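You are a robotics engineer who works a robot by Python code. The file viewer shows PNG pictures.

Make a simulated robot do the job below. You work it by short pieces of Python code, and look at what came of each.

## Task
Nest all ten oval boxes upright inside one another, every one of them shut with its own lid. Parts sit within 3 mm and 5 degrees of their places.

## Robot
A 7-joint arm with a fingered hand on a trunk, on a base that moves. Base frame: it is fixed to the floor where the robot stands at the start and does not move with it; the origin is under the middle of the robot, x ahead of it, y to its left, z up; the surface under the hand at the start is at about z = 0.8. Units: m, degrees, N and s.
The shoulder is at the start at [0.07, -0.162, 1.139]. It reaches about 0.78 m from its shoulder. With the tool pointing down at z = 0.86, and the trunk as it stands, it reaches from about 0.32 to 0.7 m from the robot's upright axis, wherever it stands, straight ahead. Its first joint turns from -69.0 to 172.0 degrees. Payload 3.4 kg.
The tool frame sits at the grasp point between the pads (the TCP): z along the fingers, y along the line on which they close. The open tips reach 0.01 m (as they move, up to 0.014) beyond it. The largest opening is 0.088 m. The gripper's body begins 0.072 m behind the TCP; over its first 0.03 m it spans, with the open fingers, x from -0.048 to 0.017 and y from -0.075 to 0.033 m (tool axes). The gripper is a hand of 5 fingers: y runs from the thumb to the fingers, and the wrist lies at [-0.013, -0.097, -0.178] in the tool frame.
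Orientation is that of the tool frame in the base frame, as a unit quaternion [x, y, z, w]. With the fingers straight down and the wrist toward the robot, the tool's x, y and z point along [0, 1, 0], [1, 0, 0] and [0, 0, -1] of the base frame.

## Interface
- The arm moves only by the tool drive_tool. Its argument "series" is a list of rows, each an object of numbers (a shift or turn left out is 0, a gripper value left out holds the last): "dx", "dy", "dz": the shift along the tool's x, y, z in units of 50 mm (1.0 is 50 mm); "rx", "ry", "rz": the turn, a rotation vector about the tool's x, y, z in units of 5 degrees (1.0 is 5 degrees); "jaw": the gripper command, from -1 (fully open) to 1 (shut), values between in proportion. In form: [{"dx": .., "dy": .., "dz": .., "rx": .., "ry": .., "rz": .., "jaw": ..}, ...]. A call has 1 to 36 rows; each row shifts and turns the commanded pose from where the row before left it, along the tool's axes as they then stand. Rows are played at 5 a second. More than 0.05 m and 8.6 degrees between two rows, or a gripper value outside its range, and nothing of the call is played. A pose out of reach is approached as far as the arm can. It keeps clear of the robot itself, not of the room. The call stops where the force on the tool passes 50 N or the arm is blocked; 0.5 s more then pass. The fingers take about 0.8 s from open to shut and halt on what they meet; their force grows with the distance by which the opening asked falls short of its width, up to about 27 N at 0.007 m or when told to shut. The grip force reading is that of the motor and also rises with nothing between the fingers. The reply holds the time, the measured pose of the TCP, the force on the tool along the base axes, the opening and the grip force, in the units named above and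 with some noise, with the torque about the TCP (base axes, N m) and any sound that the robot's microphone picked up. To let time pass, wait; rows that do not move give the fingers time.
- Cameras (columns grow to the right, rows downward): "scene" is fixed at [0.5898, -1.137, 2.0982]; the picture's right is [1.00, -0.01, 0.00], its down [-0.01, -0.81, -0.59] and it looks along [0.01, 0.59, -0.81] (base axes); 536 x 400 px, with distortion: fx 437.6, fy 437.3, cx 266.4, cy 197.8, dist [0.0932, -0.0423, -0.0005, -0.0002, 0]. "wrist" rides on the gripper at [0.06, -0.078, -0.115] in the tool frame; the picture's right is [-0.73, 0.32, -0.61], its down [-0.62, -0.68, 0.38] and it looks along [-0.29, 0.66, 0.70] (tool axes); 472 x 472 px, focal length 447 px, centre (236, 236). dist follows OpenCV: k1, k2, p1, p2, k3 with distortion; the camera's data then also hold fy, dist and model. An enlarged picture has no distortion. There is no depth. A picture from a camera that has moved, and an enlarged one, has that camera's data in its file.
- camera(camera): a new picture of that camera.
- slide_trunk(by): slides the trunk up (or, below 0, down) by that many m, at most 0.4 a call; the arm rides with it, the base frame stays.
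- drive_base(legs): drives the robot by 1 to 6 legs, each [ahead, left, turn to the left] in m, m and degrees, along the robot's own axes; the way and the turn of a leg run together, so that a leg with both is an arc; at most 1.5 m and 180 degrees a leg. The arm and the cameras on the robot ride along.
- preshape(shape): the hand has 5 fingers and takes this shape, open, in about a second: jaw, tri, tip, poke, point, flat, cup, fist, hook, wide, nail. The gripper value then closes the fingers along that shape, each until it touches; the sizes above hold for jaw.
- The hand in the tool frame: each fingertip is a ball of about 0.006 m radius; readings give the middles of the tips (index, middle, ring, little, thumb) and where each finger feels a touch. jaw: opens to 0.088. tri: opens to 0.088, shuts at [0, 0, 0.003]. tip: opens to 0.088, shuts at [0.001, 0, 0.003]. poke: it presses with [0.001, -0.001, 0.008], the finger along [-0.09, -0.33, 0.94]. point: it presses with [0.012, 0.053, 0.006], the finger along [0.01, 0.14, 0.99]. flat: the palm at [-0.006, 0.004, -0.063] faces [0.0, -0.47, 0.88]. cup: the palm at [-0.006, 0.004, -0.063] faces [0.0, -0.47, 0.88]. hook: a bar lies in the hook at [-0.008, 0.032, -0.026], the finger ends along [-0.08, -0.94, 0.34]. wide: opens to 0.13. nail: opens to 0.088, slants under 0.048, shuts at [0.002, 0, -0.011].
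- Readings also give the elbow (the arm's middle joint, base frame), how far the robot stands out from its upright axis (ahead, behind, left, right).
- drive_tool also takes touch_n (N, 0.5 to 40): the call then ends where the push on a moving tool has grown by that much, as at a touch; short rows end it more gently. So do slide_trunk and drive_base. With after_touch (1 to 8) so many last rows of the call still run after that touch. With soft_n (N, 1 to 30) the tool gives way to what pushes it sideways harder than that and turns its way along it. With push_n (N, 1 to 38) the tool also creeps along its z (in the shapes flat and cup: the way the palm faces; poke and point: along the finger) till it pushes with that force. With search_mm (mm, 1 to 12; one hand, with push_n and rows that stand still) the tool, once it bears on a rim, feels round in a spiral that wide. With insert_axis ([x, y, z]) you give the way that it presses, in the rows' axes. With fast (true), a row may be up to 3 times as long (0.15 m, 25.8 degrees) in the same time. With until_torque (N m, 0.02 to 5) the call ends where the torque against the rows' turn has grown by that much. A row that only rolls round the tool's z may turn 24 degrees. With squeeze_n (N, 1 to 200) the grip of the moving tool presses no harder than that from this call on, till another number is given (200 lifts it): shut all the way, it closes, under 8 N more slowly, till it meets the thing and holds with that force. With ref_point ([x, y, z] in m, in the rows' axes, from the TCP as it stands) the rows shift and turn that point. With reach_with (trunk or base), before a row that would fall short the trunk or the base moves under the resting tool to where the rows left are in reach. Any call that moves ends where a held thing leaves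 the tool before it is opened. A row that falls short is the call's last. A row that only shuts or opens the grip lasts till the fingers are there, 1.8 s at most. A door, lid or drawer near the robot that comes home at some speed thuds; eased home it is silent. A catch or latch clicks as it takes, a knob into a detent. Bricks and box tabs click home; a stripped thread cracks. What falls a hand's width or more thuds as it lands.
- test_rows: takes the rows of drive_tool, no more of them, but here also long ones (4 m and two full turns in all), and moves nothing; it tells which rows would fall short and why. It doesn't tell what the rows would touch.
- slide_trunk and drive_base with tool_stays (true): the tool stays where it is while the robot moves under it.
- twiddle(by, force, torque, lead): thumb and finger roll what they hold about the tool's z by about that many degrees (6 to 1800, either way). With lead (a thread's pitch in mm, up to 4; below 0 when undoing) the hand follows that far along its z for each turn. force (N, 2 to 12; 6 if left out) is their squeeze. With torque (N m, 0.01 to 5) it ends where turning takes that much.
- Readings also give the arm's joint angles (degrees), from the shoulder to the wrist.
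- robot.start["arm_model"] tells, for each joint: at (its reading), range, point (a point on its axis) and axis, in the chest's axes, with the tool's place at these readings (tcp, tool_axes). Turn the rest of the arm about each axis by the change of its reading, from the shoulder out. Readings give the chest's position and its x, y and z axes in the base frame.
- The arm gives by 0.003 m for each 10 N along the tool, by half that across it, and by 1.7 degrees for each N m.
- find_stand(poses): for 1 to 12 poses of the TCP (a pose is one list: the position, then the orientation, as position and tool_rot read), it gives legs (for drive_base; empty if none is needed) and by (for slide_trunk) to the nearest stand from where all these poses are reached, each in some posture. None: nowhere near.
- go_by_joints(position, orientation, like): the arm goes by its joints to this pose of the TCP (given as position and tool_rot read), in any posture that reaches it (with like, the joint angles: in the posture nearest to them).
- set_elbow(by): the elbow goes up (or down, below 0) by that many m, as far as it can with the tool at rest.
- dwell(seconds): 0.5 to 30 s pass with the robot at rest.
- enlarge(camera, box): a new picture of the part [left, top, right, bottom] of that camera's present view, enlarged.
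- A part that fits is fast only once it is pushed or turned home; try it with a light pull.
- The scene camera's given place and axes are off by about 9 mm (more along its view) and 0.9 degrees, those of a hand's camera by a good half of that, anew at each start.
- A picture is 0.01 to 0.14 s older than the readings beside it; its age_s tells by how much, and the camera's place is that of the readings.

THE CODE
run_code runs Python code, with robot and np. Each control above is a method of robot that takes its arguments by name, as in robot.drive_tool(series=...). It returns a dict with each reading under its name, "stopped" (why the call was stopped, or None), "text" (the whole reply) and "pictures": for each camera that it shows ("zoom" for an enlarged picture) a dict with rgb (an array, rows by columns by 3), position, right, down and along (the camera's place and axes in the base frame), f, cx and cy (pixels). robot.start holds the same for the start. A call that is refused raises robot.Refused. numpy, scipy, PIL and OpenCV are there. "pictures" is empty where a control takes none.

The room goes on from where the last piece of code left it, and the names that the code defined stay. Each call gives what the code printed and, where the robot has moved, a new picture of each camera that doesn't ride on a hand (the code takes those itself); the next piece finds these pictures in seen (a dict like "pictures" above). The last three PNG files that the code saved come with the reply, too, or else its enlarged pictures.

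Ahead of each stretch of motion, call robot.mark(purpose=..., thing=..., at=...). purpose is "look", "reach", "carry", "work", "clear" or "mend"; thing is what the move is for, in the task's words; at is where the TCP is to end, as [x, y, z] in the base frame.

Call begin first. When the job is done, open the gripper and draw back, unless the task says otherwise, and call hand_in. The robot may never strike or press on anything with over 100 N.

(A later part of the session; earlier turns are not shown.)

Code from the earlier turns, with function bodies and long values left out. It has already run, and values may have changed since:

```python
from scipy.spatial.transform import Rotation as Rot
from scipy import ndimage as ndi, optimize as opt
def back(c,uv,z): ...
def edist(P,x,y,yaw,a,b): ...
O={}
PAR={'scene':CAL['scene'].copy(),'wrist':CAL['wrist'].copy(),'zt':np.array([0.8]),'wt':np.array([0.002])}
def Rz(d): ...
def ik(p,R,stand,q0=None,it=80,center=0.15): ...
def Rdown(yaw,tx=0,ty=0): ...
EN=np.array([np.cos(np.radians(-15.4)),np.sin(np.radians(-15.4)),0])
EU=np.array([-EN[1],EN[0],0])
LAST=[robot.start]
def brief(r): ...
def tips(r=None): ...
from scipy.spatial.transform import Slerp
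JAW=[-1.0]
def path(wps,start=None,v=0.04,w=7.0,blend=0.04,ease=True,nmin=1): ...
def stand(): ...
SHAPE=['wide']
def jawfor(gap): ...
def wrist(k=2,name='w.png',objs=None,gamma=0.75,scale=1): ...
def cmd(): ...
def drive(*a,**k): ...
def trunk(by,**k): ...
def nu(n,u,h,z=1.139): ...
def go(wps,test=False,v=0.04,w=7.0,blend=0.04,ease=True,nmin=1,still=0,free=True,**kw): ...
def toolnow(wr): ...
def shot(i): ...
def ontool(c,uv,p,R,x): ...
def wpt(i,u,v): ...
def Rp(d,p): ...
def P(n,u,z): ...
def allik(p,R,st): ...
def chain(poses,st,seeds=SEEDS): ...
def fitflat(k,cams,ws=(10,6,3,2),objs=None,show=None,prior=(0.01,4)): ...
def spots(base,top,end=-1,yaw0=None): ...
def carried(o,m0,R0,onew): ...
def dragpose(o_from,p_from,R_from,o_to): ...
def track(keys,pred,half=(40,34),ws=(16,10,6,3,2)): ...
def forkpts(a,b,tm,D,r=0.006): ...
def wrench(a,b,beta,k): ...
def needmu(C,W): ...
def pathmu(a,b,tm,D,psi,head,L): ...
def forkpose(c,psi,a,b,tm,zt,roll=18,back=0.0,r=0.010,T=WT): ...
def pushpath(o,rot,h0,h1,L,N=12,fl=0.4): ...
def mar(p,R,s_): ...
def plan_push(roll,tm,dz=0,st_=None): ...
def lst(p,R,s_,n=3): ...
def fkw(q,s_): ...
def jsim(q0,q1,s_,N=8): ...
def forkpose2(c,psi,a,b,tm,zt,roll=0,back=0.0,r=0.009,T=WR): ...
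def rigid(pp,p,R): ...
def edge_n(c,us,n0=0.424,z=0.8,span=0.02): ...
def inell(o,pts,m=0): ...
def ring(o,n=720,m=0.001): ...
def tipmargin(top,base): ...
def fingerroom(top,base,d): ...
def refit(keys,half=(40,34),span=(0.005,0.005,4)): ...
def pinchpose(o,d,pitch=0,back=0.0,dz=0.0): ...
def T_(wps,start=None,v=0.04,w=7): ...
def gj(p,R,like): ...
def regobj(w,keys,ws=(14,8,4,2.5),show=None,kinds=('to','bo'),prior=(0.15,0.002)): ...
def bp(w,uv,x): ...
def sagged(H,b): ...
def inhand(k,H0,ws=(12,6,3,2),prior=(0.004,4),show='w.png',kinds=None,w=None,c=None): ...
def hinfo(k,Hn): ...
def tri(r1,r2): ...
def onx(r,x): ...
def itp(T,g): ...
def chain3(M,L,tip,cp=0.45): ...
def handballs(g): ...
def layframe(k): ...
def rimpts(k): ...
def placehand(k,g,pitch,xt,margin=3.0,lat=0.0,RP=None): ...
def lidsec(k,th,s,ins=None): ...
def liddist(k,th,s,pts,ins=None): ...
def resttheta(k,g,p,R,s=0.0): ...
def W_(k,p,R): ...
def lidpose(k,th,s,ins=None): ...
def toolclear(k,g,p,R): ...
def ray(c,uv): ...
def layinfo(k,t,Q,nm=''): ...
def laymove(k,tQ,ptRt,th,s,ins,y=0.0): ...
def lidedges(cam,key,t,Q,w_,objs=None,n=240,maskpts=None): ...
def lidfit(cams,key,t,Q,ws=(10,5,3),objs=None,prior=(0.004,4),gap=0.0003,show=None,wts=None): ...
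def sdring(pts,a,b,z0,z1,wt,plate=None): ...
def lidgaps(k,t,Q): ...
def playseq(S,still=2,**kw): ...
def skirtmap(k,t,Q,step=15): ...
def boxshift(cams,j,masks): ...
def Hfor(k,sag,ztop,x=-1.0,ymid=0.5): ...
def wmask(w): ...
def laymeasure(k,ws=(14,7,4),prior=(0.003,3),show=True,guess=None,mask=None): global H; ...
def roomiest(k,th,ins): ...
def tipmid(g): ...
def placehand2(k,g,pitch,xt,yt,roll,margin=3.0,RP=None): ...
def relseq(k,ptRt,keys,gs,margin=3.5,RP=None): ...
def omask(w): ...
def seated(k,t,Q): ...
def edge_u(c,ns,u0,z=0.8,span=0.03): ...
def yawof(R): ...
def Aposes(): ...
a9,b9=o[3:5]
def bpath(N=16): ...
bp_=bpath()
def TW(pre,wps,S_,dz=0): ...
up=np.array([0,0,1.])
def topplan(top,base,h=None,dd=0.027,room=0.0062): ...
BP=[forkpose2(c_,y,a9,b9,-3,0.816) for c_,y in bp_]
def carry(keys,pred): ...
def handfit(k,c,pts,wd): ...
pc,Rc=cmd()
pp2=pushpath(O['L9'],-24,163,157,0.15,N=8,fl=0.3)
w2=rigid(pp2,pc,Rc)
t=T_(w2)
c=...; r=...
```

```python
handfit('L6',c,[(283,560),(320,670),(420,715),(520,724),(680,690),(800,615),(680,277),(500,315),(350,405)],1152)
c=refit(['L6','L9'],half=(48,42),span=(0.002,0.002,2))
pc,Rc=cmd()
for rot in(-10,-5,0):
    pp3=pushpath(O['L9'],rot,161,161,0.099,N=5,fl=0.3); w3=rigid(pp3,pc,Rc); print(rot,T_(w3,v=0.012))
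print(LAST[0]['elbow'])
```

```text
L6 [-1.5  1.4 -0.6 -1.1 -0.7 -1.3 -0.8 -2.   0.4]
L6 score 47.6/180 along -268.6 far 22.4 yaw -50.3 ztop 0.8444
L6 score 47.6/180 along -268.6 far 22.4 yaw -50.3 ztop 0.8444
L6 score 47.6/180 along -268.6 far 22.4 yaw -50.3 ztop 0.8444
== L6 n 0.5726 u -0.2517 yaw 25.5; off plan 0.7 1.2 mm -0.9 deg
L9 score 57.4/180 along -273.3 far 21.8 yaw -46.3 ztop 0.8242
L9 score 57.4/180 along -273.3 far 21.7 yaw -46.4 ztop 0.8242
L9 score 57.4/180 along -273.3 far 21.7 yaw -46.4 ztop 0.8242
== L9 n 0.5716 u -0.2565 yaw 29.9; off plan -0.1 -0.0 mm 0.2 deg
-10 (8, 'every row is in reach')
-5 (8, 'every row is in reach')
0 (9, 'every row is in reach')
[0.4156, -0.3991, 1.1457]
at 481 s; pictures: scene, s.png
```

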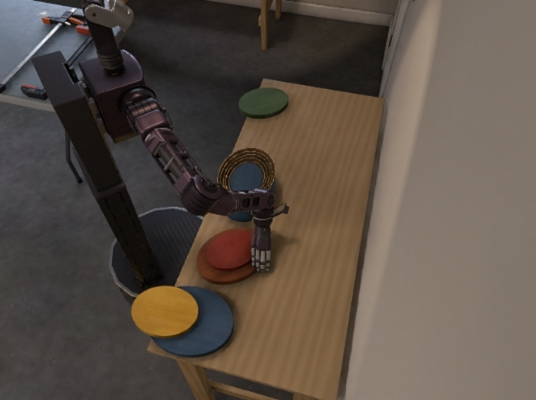

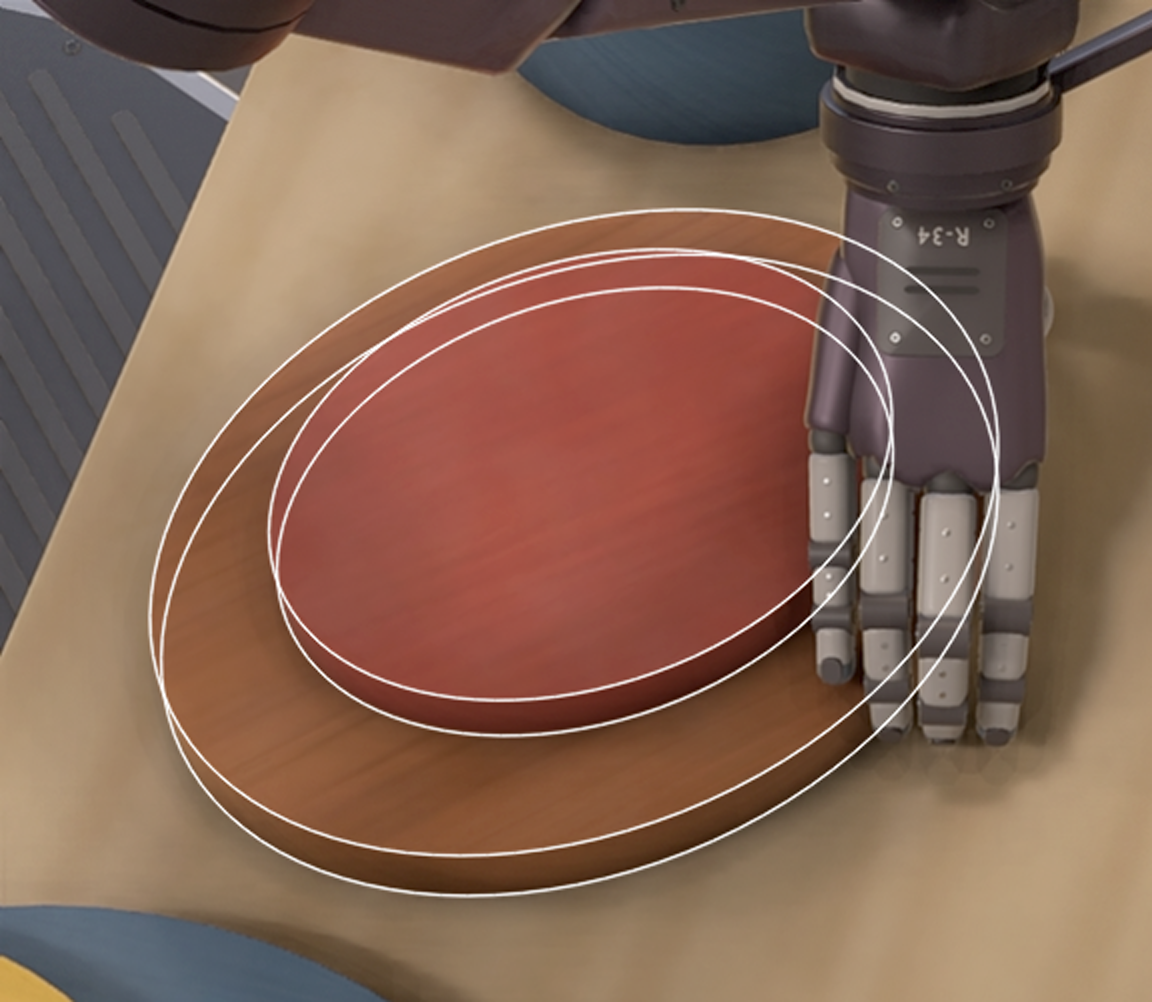

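```python
pp3=pushpath(O['L9'],-9,164,164,0.098,N=5,fl=0.3); w3=rigid(pp3,pc,Rc); p,R=w3[-1]
print('flange off nest',edist((p+R@[-0.013,-0.092,-0.113])[None],*O['B10'][:5]),'thumb',edist((p+R@[0,-0.078,0])[None],*O['B10'][:5]))
r=go(w3,v=0.011,w=3.5,blend=0.01,still=2); print(np.round(tips()[:,2],3),r.get('touch'))
carry(['L6','L9'],np.r_[pp3[-1][0]-0.003*EU[:2],pp3[-1][1]+5]); O['L6'][:2]+=0.002*EN[:2]
c=refit(['L6','L9'],half=(48,42),span=(0.006,0.006,6))
```

```text
flange off nest [0.02695653] thumb [0.04294371]
t 483.4 stop None p [0.5019, -0.3762, 0.8029] yaw -100.8 zaxis [ 0.004 -0.    -1.   ] F [-0.6, -0.2, 0.0] T [-0.03, 0.01, 0.01] gap 0.1293 ff 0.1
   q [-5.8, 91.7, -48.5, 112.1, -125.6, 76.3, -10.1] base [0.1019, -0.0434, 29.9] chest [0.1025, -0.0441, 1.2029] {'mean force': [0.46, -0.16, 0.7], "joints allow a turn about the tool's z of": [230.0, -40.0]}
   rows 13 err mm [-0.5  1.3 -0.2] deg [ 0.1  -0.05 -0.01]
[0.815 0.814 0.817 0.833 0.815] None
L6 score 43.5/180 along -262.1 far -71.7 yaw -56.2 ztop 0.8444
L6 score 43.5/180 along -262.1 far -71.6 yaw -56.1 ztop 0.8444
L6 score 43.5/180 along -262.1 far -71.6 yaw -56.2 ztop 0.8444
== L6 n 0.4781 u -0.2475 yaw 19.9; off plan 1.2 6.2 mm -1.6 deg
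L9 score 58.4/180 along -268.4 far -76.3 yaw -52.4 ztop 0.8242
L9 score 58.4/180 along -268.4 far -76.3 yaw -52.4 ztop 0.8242
L9 score 58.4/180 along -268.4 far -76.3 yaw -52.4 ztop 0.8242
== L9 n 0.4741 u -0.2539 yaw 23.2; off plan 0.5 4.6 mm -2.6 deg
at 483 s; pictures: scene, s.png
```

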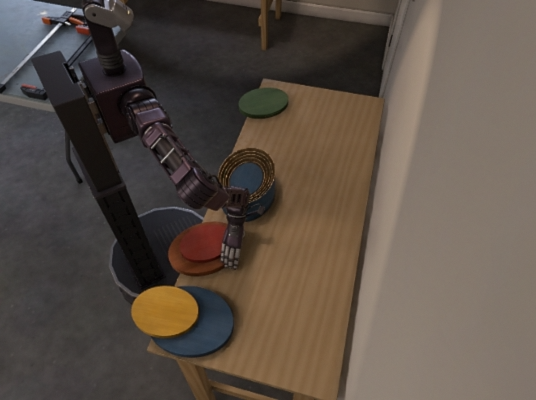

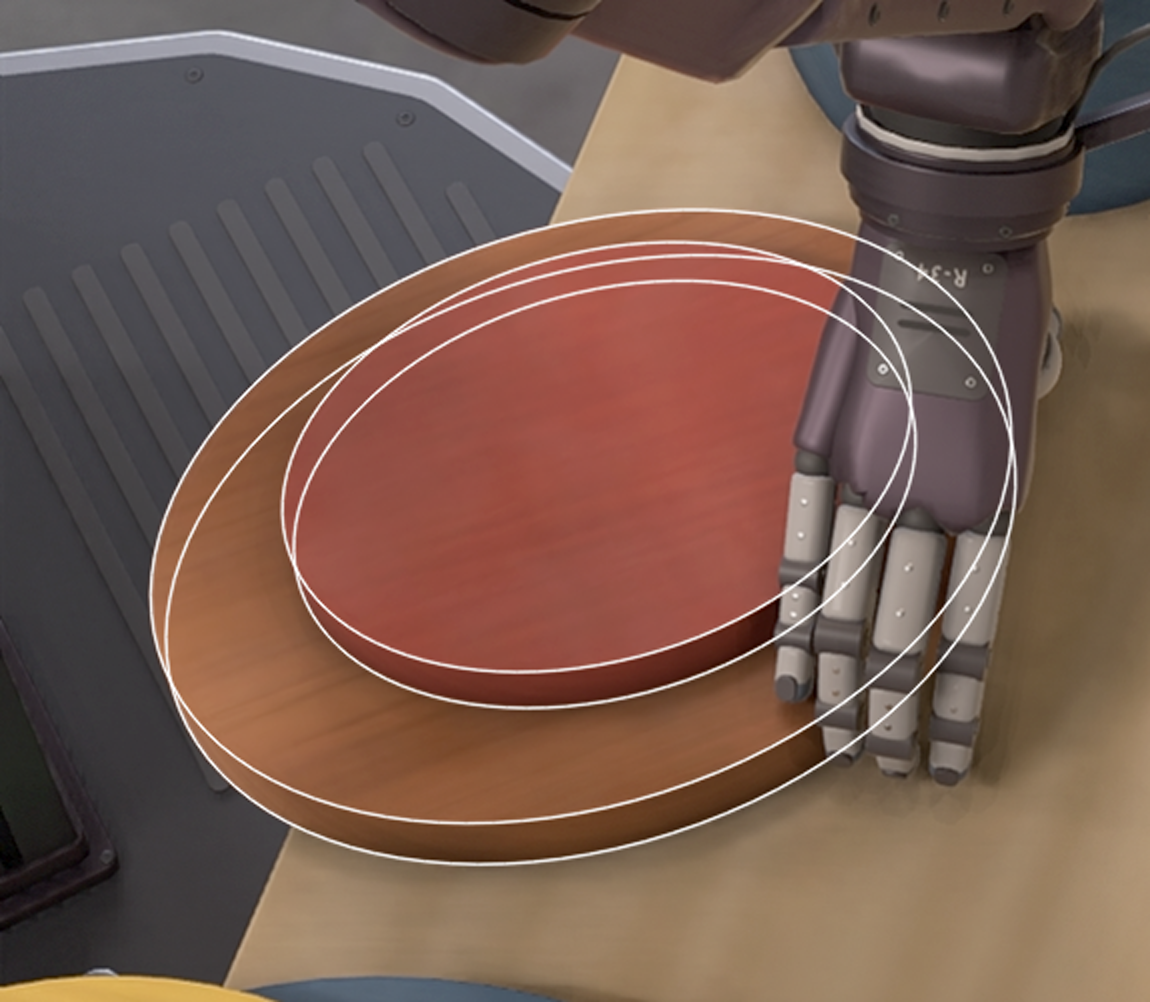

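```python
for h in(195,200,205): topplan(O['L6'],O['L9'],h=h,dd=0.026)
L6s,h6=topplan(O['L6'],O['L9'],h=202,dd=0.026)
W100=np.array([[0,-56,-2],[-23,56,-3]])/1000.
o6=O['L6']; qa,Sa=forkpose2(o6,o6[2],*o6[3:5],-8,0.837,back=0.013,r=0.0075,T=W100); qb,_=forkpose2(o6,o6[2],*o6[3:5],-8,0.837,r=0.0075,T=W100); print(yawof(Sa),qa)
for pnt in([0.06,-0.078,-0.115],[-0.013,-0.092,-0.113],[0,-0.064,0],[0.02,-0.05,-0.07]): q=qa+Sa@pnt; print(np.round(edist(q[None],*O['B10'][:5]),3),round(q[2],3))
pc,Rc=cmd()
w1=[(pc+0.055*up+0.004*EN,Rc,-1.0),(qa+0.025*up,Sa,jawfor(0.100)),(qa,Sa)]; tgt=qb+(L6s)*Rz(h6)[:,0]
print(T_(w1+[(tgt,Sa),(tgt+0.06*up,Sa)],v=0.02,w=5))
```

```text
slide 79.8 mm at 195.0, tip margin 15.0 edge room 55.6
slide 79.7 mm at 200.0, tip margin 16.4 edge room 51.7
slide 79.8 mm at 205.0, tip margin 16.4 edge room 47.5
slide 79.7 mm at 202.0, tip margin 16.4 edge room 50.0
-68.73894441689013 [ 0.47917812 -0.34444884  0.8345    ]
[-0.007] 0.95
[0.038] 0.948
[0.042] 0.834
[0.038] 0.905
(19, 'would fall short: row 15, 16, 19 (row 15: joint 5 at its end (1 is at the shoulder); short by 0.009 m and 0.0 degrees; the last pose is in reach with the trunk moved by 0')
at 483 s; pictures: scene
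```

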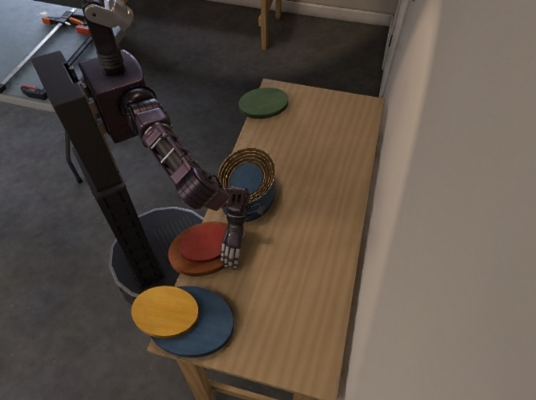

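```python
for dz in(0,0.096):
  for tm_ in(-8,-18,-28):
    qa,Sa=forkpose2(o6,o6[2],*o6[3:5],tm_,0.837,back=0.013,r=0.0075,T=W100); qb,_=forkpose2(o6,o6[2],*o6[3:5],tm_,0.837,r=0.0075,T=W100); tgt=qb+(L6s)*Rz(h6)[:,0]
    ww=([(pc+0.055*up,Rc)] if dz==0 else [])+[(p-dz*up,R) for p,R in[(qa+0.025*up,Sa),(qa,Sa),(tgt,Sa),(tgt+0.06*up,Sa)]]
    print(dz,tm_,round(yawof(Sa)),'mu %.2f'%needmu(forkpts(*o6[3:5],np.radians(tm_),0.114),wrench(*o6[3:5],np.radians(h6-o6[2]),0)),T_(ww,v=0.02,w=5))
```

```text
0 -8 -69 mu 0.07 (19, 'would fall short: row 15, 16, 19 (row 15: joint 5 at its end (1 is at the shoulder); short by 0.008 m and 0.0 degrees; the last pose is in reach with the trunk moved by 0')
0 -18 -81 mu 0.12 (16, 'would fall short: row 16 (row 16: joint 4 at its end (1 is at the shoulder); short by 0.007 m and 0.0 degrees; the last pose is in reach with the trunk moved by 0.05 m; w')
0 -28 -93 mu 0.12 (14, 'every row is in reach')
0.096 -8 -69 mu 0.07 (16, 'would fall short: row 11, 12, 13 (row 11: joint 5 at its end (1 is at the shoulder); short by 0.009 m and 0.0 degrees; another posture of the arm reaches the last pose; w')
0.096 -18 -81 mu 0.12 (13, 'every row is in reach')
0.096 -28 -93 mu 0.12 (11, 'every row is in reach')
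at 483 s; pictures: scene
```

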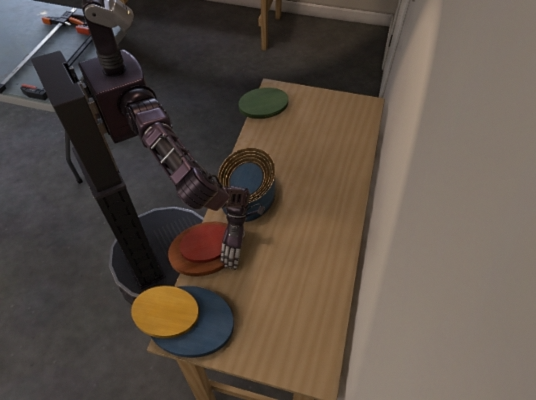

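```python
qa,Sa=forkpose2(o6,o6[2],*o6[3:5],-20,0.8365,back=0.013,r=0.0075,T=W100); qb,_=forkpose2(o6,o6[2],*o6[3:5],-20,0.8365,r=0.0075,T=W100)
robot.mark(purpose='reach',thing='lid 6',at=[float(x) for x in qa])
r=trunk(0.096)
r=go([(qa+0.028*up,Sa,jawfor(0.100)),(qa,Sa)],v=0.02,w=5,blend=0.015,still=1); print(np.round(tips()[:,2],4),r['fingertips'],r.get('touch'))
if not r['stopped'] and not r.get('touch') and tips()[:,2].min()>0.8325:
    tgt=qb+(L6s-0.005)*Rz(h6)[:,0]
    robot.mark(purpose='work',thing='lid 6: slide it to overhang',at=[float(x) for x in tgt])
    r=go([(qb,Sa),(tgt,Sa)],v=0.010,blend=0.005,still=2); print(r.get('touch'))
    O['L6'][:2]+=(L6s-0.005)*Rz(h6)[:2,0]
    c=refit(['L6','L9'],half=(56,42),span=(0.007,0.007,6))
    print('room %.1f tip margin %.1f'%(fingerroom(O['L6'],O['L9'],0.026)*1e3,tipmargin(O['L6'],O['L9'])*1e3))
```

```text
t 485.2 stop None p [0.5034, -0.3764, 0.8988] yaw -100.8 zaxis [ 0.008  0.001 -1.   ] F [0.0, -0.9, -0.3] T [0.02, 0.02, 0.01] gap 0.1293 ff 0.1
   q [1.7, 91.6, -55.7, 112.2, -125.6, 76.6, -10.3] base [0.1019, -0.0434, 29.9] chest [0.1025, -0.0459, 1.298] 
t 486.9 stop None p [0.4809, -0.3609, 0.8332] yaw -83.6 zaxis [-0.004 -0.004 -1.   ] F [-0.2, 0.5, 0.0] T [0.01, 0.01, 0.02] gap 0.0999 ff 0.1
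   q [-7.1, 81.0, -54.9, 109.7, -146.5, 75.5, -13.9] base [0.1019, -0.0434, 29.9] chest [0.1021, -0.0459, 1.2981] {"joints allow a turn about the tool's z of": [300.0, -20.0]}
   rows 8 err mm [-2.  -0.2 -0.8] deg [-0.24  0.22  0.03]
[0.8348 0.8334 0.8369 0.8537 0.8344] [[0.0047, 0.0556, -0.0014], [-0.0086, 0.0557, 0.0], [-0.0232, 0.0575, -0.0034], [-0.0355, 0.0537, -0.0201], [-0.0003, -0.053, -0.0014]] None
t 489.6 stop None p [0.4012, -0.3877, 0.8339] yaw -83.6 zaxis [-0.004 -0.004 -1.   ] F [0.5, 0.0, 0.3] T [-0.01, 0.02, 0.02] gap 0.101 ff 0.1
   q [-17.4, 84.7, -61.7, 117.6, -157.4, 71.4, 2.7] base [0.1019, -0.0434, 29.9] chest [0.1016, -0.0458, 1.2983] {'mean force': [-0.88, -0.16, -0.45], "joints allow a turn about the tool's z of": [310.0, 0.0]}
   rows 13 err mm [ 0.5 -0.2 -0.1] deg [-0.24  0.22  0.03]
None
L6 score 55.2/180 along -307.0 far -128.9 yaw -54.8 ztop 0.8444
L6 score 55.2/180 along -307.0 far -128.9 yaw -54.8 ztop 0.8444
L6 score 54.1/180 along -307.5 far -129.2 yaw -56.4 ztop 0.8444
== L6 n 0.4220 u -0.2941 yaw 20.7; off plan 3.2 -1.3 mm 0.8 deg
L9 score 44.6/128 along -268.5 far -75.5 yaw -52.2 ztop 0.8242
L9 score 44.6/128 along -268.5 far -75.5 yaw -52.2 ztop 0.8242
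L9 score 44.6/128 along -268.5 far -75.5 yaw -52.2 ztop 0.8242
== L9 n 0.4740 u -0.2541 yaw 23.7; off plan -0.0 -0.1 mm 0.5 deg
room -0.6 tip margin 25.3
at 490 s; pictures: scene, s.png
```

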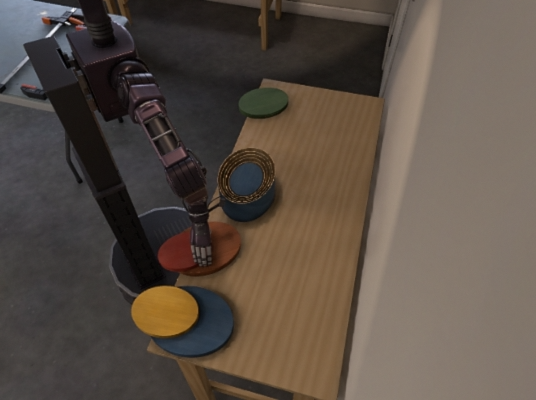

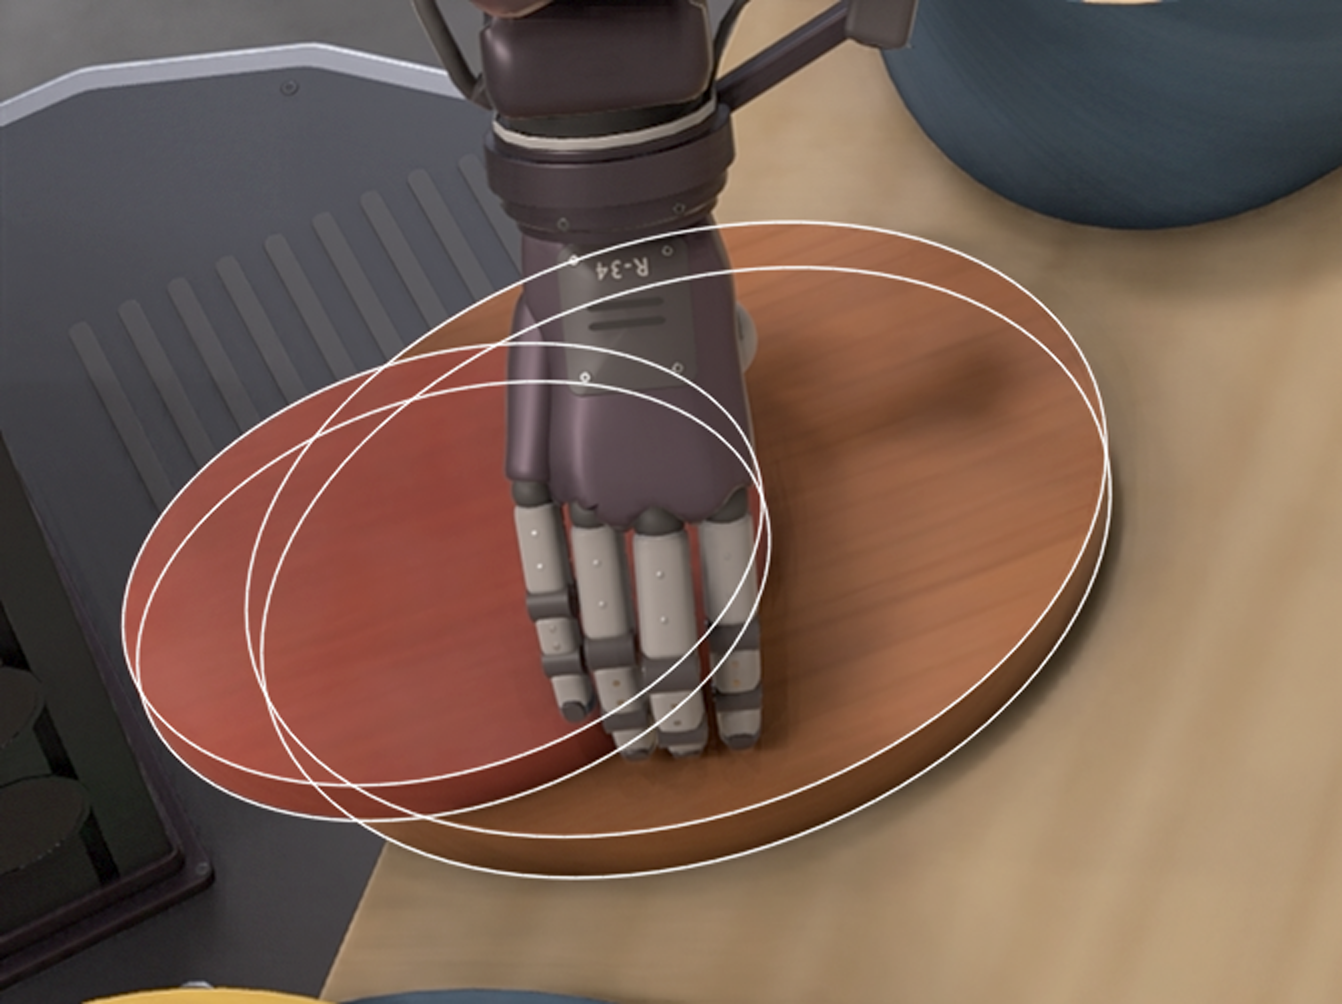

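```python
o=O['L6'].copy(); o[:2]+=0.0065*Rz(h6)[:2,0]
def pickposes(o,d=0.026):
    pk,Rk=pinchpose(o,d); return [(pinchpose(o,d,back=0.07,dz=0.003)[0],Rk),(pk,Rk),(pk+0.07*up,Rk)]
def layposes(k):
    a=PAR['sL%d'%k][0]*1e3; return [W_(k,[-a+30,0,1010],Rp(0,3)),W_(k,[-a+30,0,940],Rp(0,6)),W_(k,[-a+30,0,930],Rp(0,40)@Rz(8)),W_(k,[-a-28,0,995],Rp(0,40)@Rz(8))]
P6,P7=pickposes(o),pickposes(O['L7'])
def follow(poses,S_,q0):
    q=np.array(q0,float); ms=[]; prev=None
    for p,R in poses:
        steps=[(p,R)] if prev is None else [(a_,b_) for a_,b_,_ in path([(p,R)],start=prev,v=0.06,w=12,ease=False)] if False else ([(p,R)] if prev is None else [(prev[0]+(p-prev[0])*s,Slerp([0,1],Rot.from_matrix([prev[1],R]))(s).as_matrix()) for s in(0.25,0.5,0.75,1)])
        for a_,b_ in steps: q,e,m,pts=ik(a_,b_,S_,q0=q,it=30)
        ms.append(round(m) if e<1e-3 else -1); prev=(p,R)
    return ms,np.round(q)
for s_ in [(0.04,0.1,0),(0.0,0.0,0),(0.0,-0.05,0),(0.0,-0.05,-15),(0.04,0.0,-15),(0.0,-0.1,0),(0.0,0.0,15),(0.04,-0.05,-30),(0.0,-0.1,-15)]:
    S_=nu(*s_,1.298); print(s_,follow(P6+layposes(6)+P7+layposes(7),S_,[10,70,-75,95,-70,-20,-60])[0])
```

```text
(0.04, 0.1, 0) [1, 15, 15, -1, -1, -1, -1, -1, -1, 15, -1, -1, -1, -1]
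(0.0, 0.0, 0) [22, 34, 34, -1, -1, -1, -1, 14, 29, 25, -1, -1, -1, -1]
(0.0, -0.05, 0) [27, 40, 39, -1, -1, -1, -1, -1, -1, -1, -1, -1, -1, -1]
(0.0, -0.05, -15) [41, 48, 38, -1, -1, -1, -1, 26, 54, 49, 28, 30, 19, 16]
(0.04, 0.0, -15) [35, 39, 40, -1, -1, -1, -1, 27, 41, 43, -1, -1, -1, -1]
(0.0, -0.1, 0) [32, 44, 31, 38, 39, 20, 17, -1, -1, -1, -1, -1, -1, -1]
(0.0, 0.0, 15) [5, 16, 9, 3, -1, -1, -1, 5, 15, 5, 4, -1, -1, -1]
(0.04, -0.05, -30) [30, 41, 37, -1, -1, -1, -1, 45, 59, 47, 25, 29, 18, 16]
(0.0, -0.1, -15) [48, 47, 31, 43, 34, 18, 16, 19, 44, 40, 34, 36, 19, 17]
at 490 s; pictures: none, as the robot has not moved
```

```python
pc,Rc=cmd(); p1=pc+0.0063*Rz(h6)[:,0]
w2=[(p1-0.004*Rz(h6)[:,0]+0.025*up,Rz(-3)@Rc),(p1+0.07*up,Rdown(-98,8))]
t=T_([(p1,Rc)]+w2,v=0.01); print(t)
if 'every' in t[1]:
    r=go([(p1,Rc)],nmin=2)
    robot.mark(purpose='clear',thing='lid 6',at=[float(x) for x in w2[-1][0]])
    r=go(w2,v=0.025,blend=0.015,still=1)
    O['L6'][:2]+=0.0063*Rz(h6)[:2,0]
    c=refit(['L6','L9'],half=(56,42),span=(0.002,0.002,2))
    print('room %.1f tip margin %.1f'%(fingerroom(O['L6'],O['L9'],0.026)*1e3,tipmargin(O['L6'],O['L9'])*1e3))
    S_=nu(0.0,-0.1,-15,1.298); P6=pickposes(O['L6']); q1,e,m,_=ik(*P6[0],S_,q0=[20,60,-80,95,-70,-20,-60],center=0.1); print(np.round(q1),m); jsim(np.array(LAST[0]['joint angles']),q1,S_,N=6)
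```

```text
(8, 'every row is in reach')
t 490.5 stop None p [0.3959, -0.3893, 0.8341] yaw -83.8 zaxis [-0.002 -0.002 -1.   ] F [0.1, 0.1, 0.9] T [0.0, -0.03, 0.0] gap 0.101 ff 0.1
   q [-18.1, 84.9, -62.2, 117.8, -158.4, 71.0, 3.9] base [0.1019, -0.0434, 29.9] chest [0.1016, -0.0458, 1.2983] {"joints allow a turn about the tool's z of": [310.0, 0.0]}
   rows 2 err mm [0.7 0.7 0.2] deg [ 0.04 -0.03 -0.22]
t 492.3 stop None p [0.3939, -0.3892, 0.9048] yaw -98.0 zaxis [ 0.02   0.139 -0.99 ] F [-0.4, -0.1, -0.4] T [-0.01, 0.02, -0.02] gap 0.101 ff 0.1
   q [-17.8, 104.0, -65.2, 128.3, -147.2, 52.6, 16.2] base [0.1019, -0.0434, 29.9] chest [0.1017, -0.0458, 1.2983] {"joints allow a turn about the tool's z of": [310.0, -10.0]}
   rows 7 err mm [-1.3  0.8  0.9] deg [ 0.05 -0.02 -0.05]
L6 score 64.0/180 along -311.5 far -134.5 yaw -55.9 ztop 0.8444
L6 score 63.9/180 along -311.5 far -134.5 yaw -55.9 ztop 0.8444
L6 score 63.9/180 along -311.5 far -134.5 yaw -55.9 ztop 0.8444
== L6 n 0.4167 u -0.2985 yaw 20.2; off plan -0.3 -0.6 mm -0.5 deg
L9 score 38.9/128 along -268.5 far -75.7 yaw -52.1 ztop 0.8242
L9 score 38.9/128 along -268.5 far -75.7 yaw -52.0 ztop 0.8242
L9 score 38.8/128 along -268.3 far -75.6 yaw -52.9 ztop 0.8242
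== L9 n 0.4752 u -0.2539 yaw 24.7; off plan 1.1 0.1 mm 1.0 deg
room 7.2 tip margin 15.6
[   6.   74.  -81.   97. -108.  -29.  -22.] 47.12348317973901
  tcp n 0.084 u -0.544 z 0.905 zax [ 0.09  0.11 -0.99] yaw -143 wrist [ 0.12 -0.48  1.09] elbow [ 0.1  -0.57  1.34]
  tcp n 0.094 u -0.501 z 0.869 zax [ 0.16  0.33 -0.93] yaw -149 wrist [ 0.12 -0.49  1.07] elbow [ 0.09 -0.57  1.32]
  tcp n 0.120 u -0.458 z 0.844 zax [ 0.29  0.51 -0.81] yaw -156 wrist [ 0.12 -0.49  1.04] elbow [ 0.08 -0.57  1.29]
  tcp n 0.159 u -0.422 z 0.830 zax [ 0.45  0.62 -0.64] yaw -163 wrist [ 0.12 -0.49  1.02] elbow [ 0.08 -0.57  1.26]
  tcp n 0.206 u -0.396 z 0.826 zax [ 0.6   0.67 -0.44] yaw -170 wrist [ 0.13 -0.49  0.99] elbow [ 0.08 -0.56  1.24]
  tcp n 0.257 u -0.381 z 0.832 zax [ 0.73  0.65 -0.22] yaw -178 wrist [ 0.14 -0.48  0.97] elbow [ 0.08 -0.56  1.21]
  tcp n 0.307 u -0.378 z 0.846 zax [ 0.81  0.58 -0.  ] yaw 110 wrist [ 0.15 -0.47  0.94] elbow [ 0.09 -0.55  1.18]
at 492 s; pictures: scene, s.png
```

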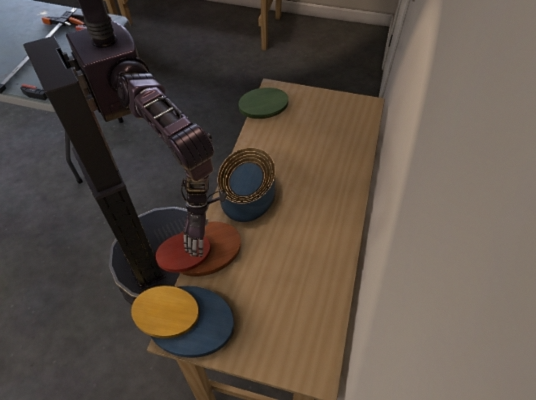

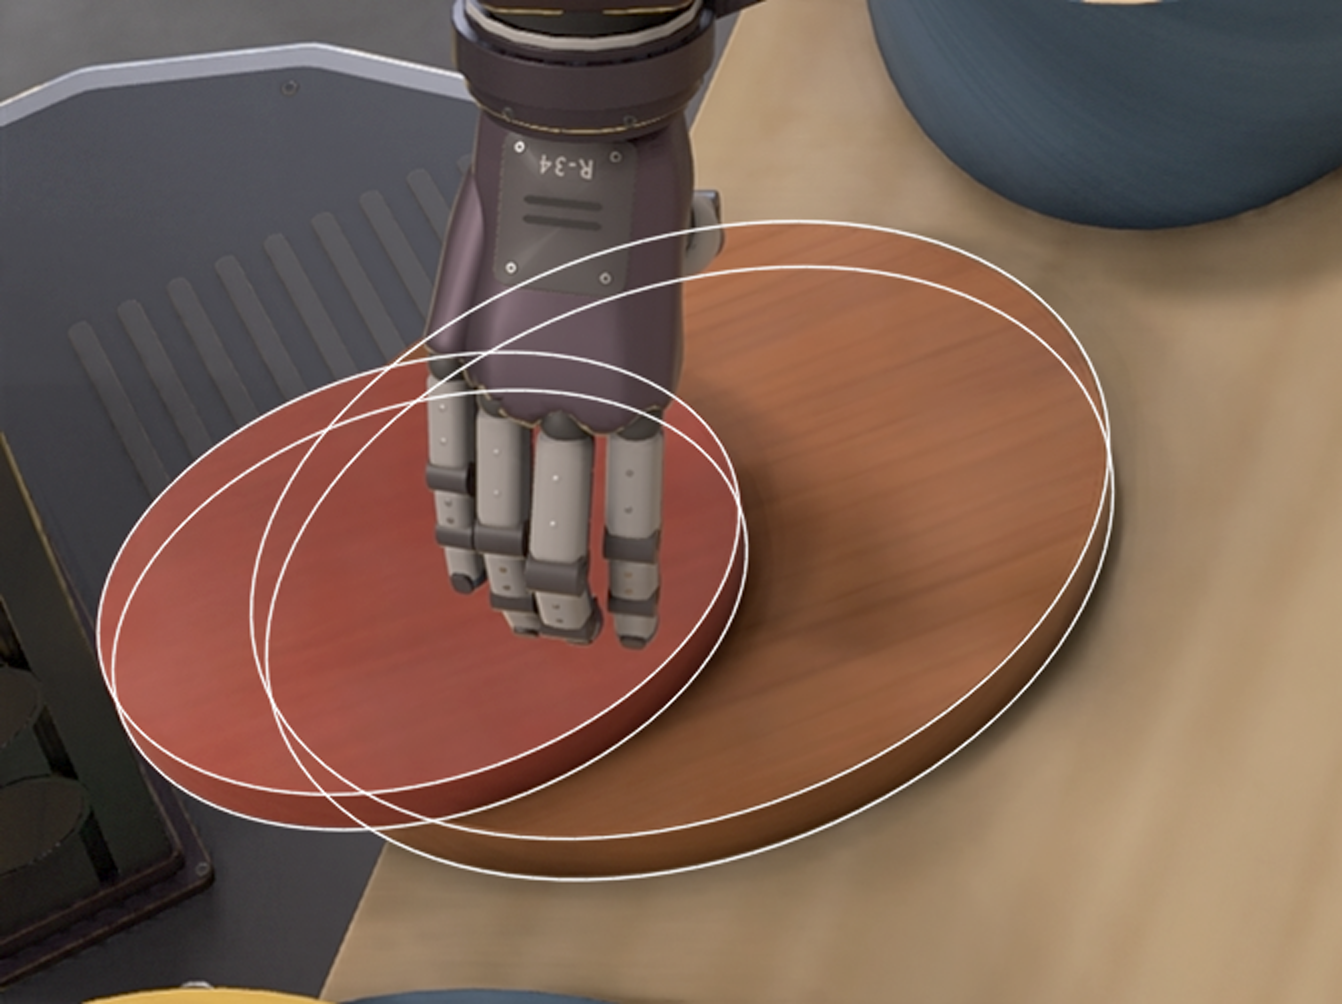

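```python
O['L9'][:2]=P(0.4741,-0.2540,0)[:2]; O['L9'][2]=23.5
pk,Rk=P6[1]; pk0=P6[0][0]
robot.mark(purpose='reach',thing='lid 6',at=[float(x) for x in pk])
r=drive(*S_[:3])
r=brief(robot.preshape(shape='tri')); SHAPE[0]='tri'; JAW[0]=-1
q1,e,m,_=ik(pk0,Rk,stand(),q0=q1,center=0.1)
r=gj(pk0,Rk,q1)
def checkpick(keys,target,show='w.png'):
    cw=wrist(name=None); cw['mask']=omask(cw); wr=regobj(cw,keys,show=show); pt,Rt=toolnow(wr); print('true - target (tool axes)',np.round(Rk.T@(pt-target)*1e3,1),np.round(np.degrees(Rot.from_matrix(Rt@Rk.T).as_rotvec()),2)); return pt,Rt
pt,Rt=checkpick(['L6','L9'],pk0)
c=refit(['L6','L9'],half=(66,42),span=None)
```

```text
t 494.9 stop None p [-0.0658, -0.5467, 0.9044] yaw -143.4 zaxis [ 0.113  0.086 -0.99 ] F [0.3, 0.0, 0.6] T [-0.01, -0.01, 0.01] gap 0.101 ff 0.1
   q [-17.8, 103.9, -65.2, 128.3, -147.2, 52.7, 16.1] base [-0.0242, -0.0937, -15.3] chest [-0.027, -0.0958, 1.2986] 
t 495.8 stop None p [-0.0663, -0.5465, 0.9046] yaw -143.2 zaxis [ 0.112  0.086 -0.99 ] F [0.3, -0.1, -0.4] T [0.01, -0.04, -0.03] gap 0.0801 ff 0.0
   q [-17.8, 103.9, -65.2, 128.3, -147.2, 52.7, 16.1] base [-0.0241, -0.0937, -15.2] chest [-0.0283, -0.0954, 1.299] 
t 498.2 stop None p [0.1957, -0.4459, 0.8452] yaw 81.7 zaxis [0.938 0.346 0.002] F [0.1, 0.2, 0.5] T [0.0, -0.01, 0.01] gap 0.0801 ff 0.1
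   q [3.3, 73.7, -77.0, 97.6, -109.0, -27.1, -21.2] base [-0.0241, -0.0937, -15.2] chest [-0.028, -0.0959, 1.2969] 
reg deg [-0.11  0.22 -0.03] mm [-0.3 -0.9 -0.1] inl 149 / 176
true - target (tool axes) [ 0.2 -0.8 -0.6] [ 0.02  0.14 -0.17]
== L6 n 0.4167 u -0.2984 yaw 20.0; off plan 0.1 0.1 mm -0.1 deg
== L9 n 0.4740 u -0.2540 yaw 23.5; off plan -0.1 -0.0 mm 0.0 deg
at 504 s; pictures: scene, w.png, s.png
```

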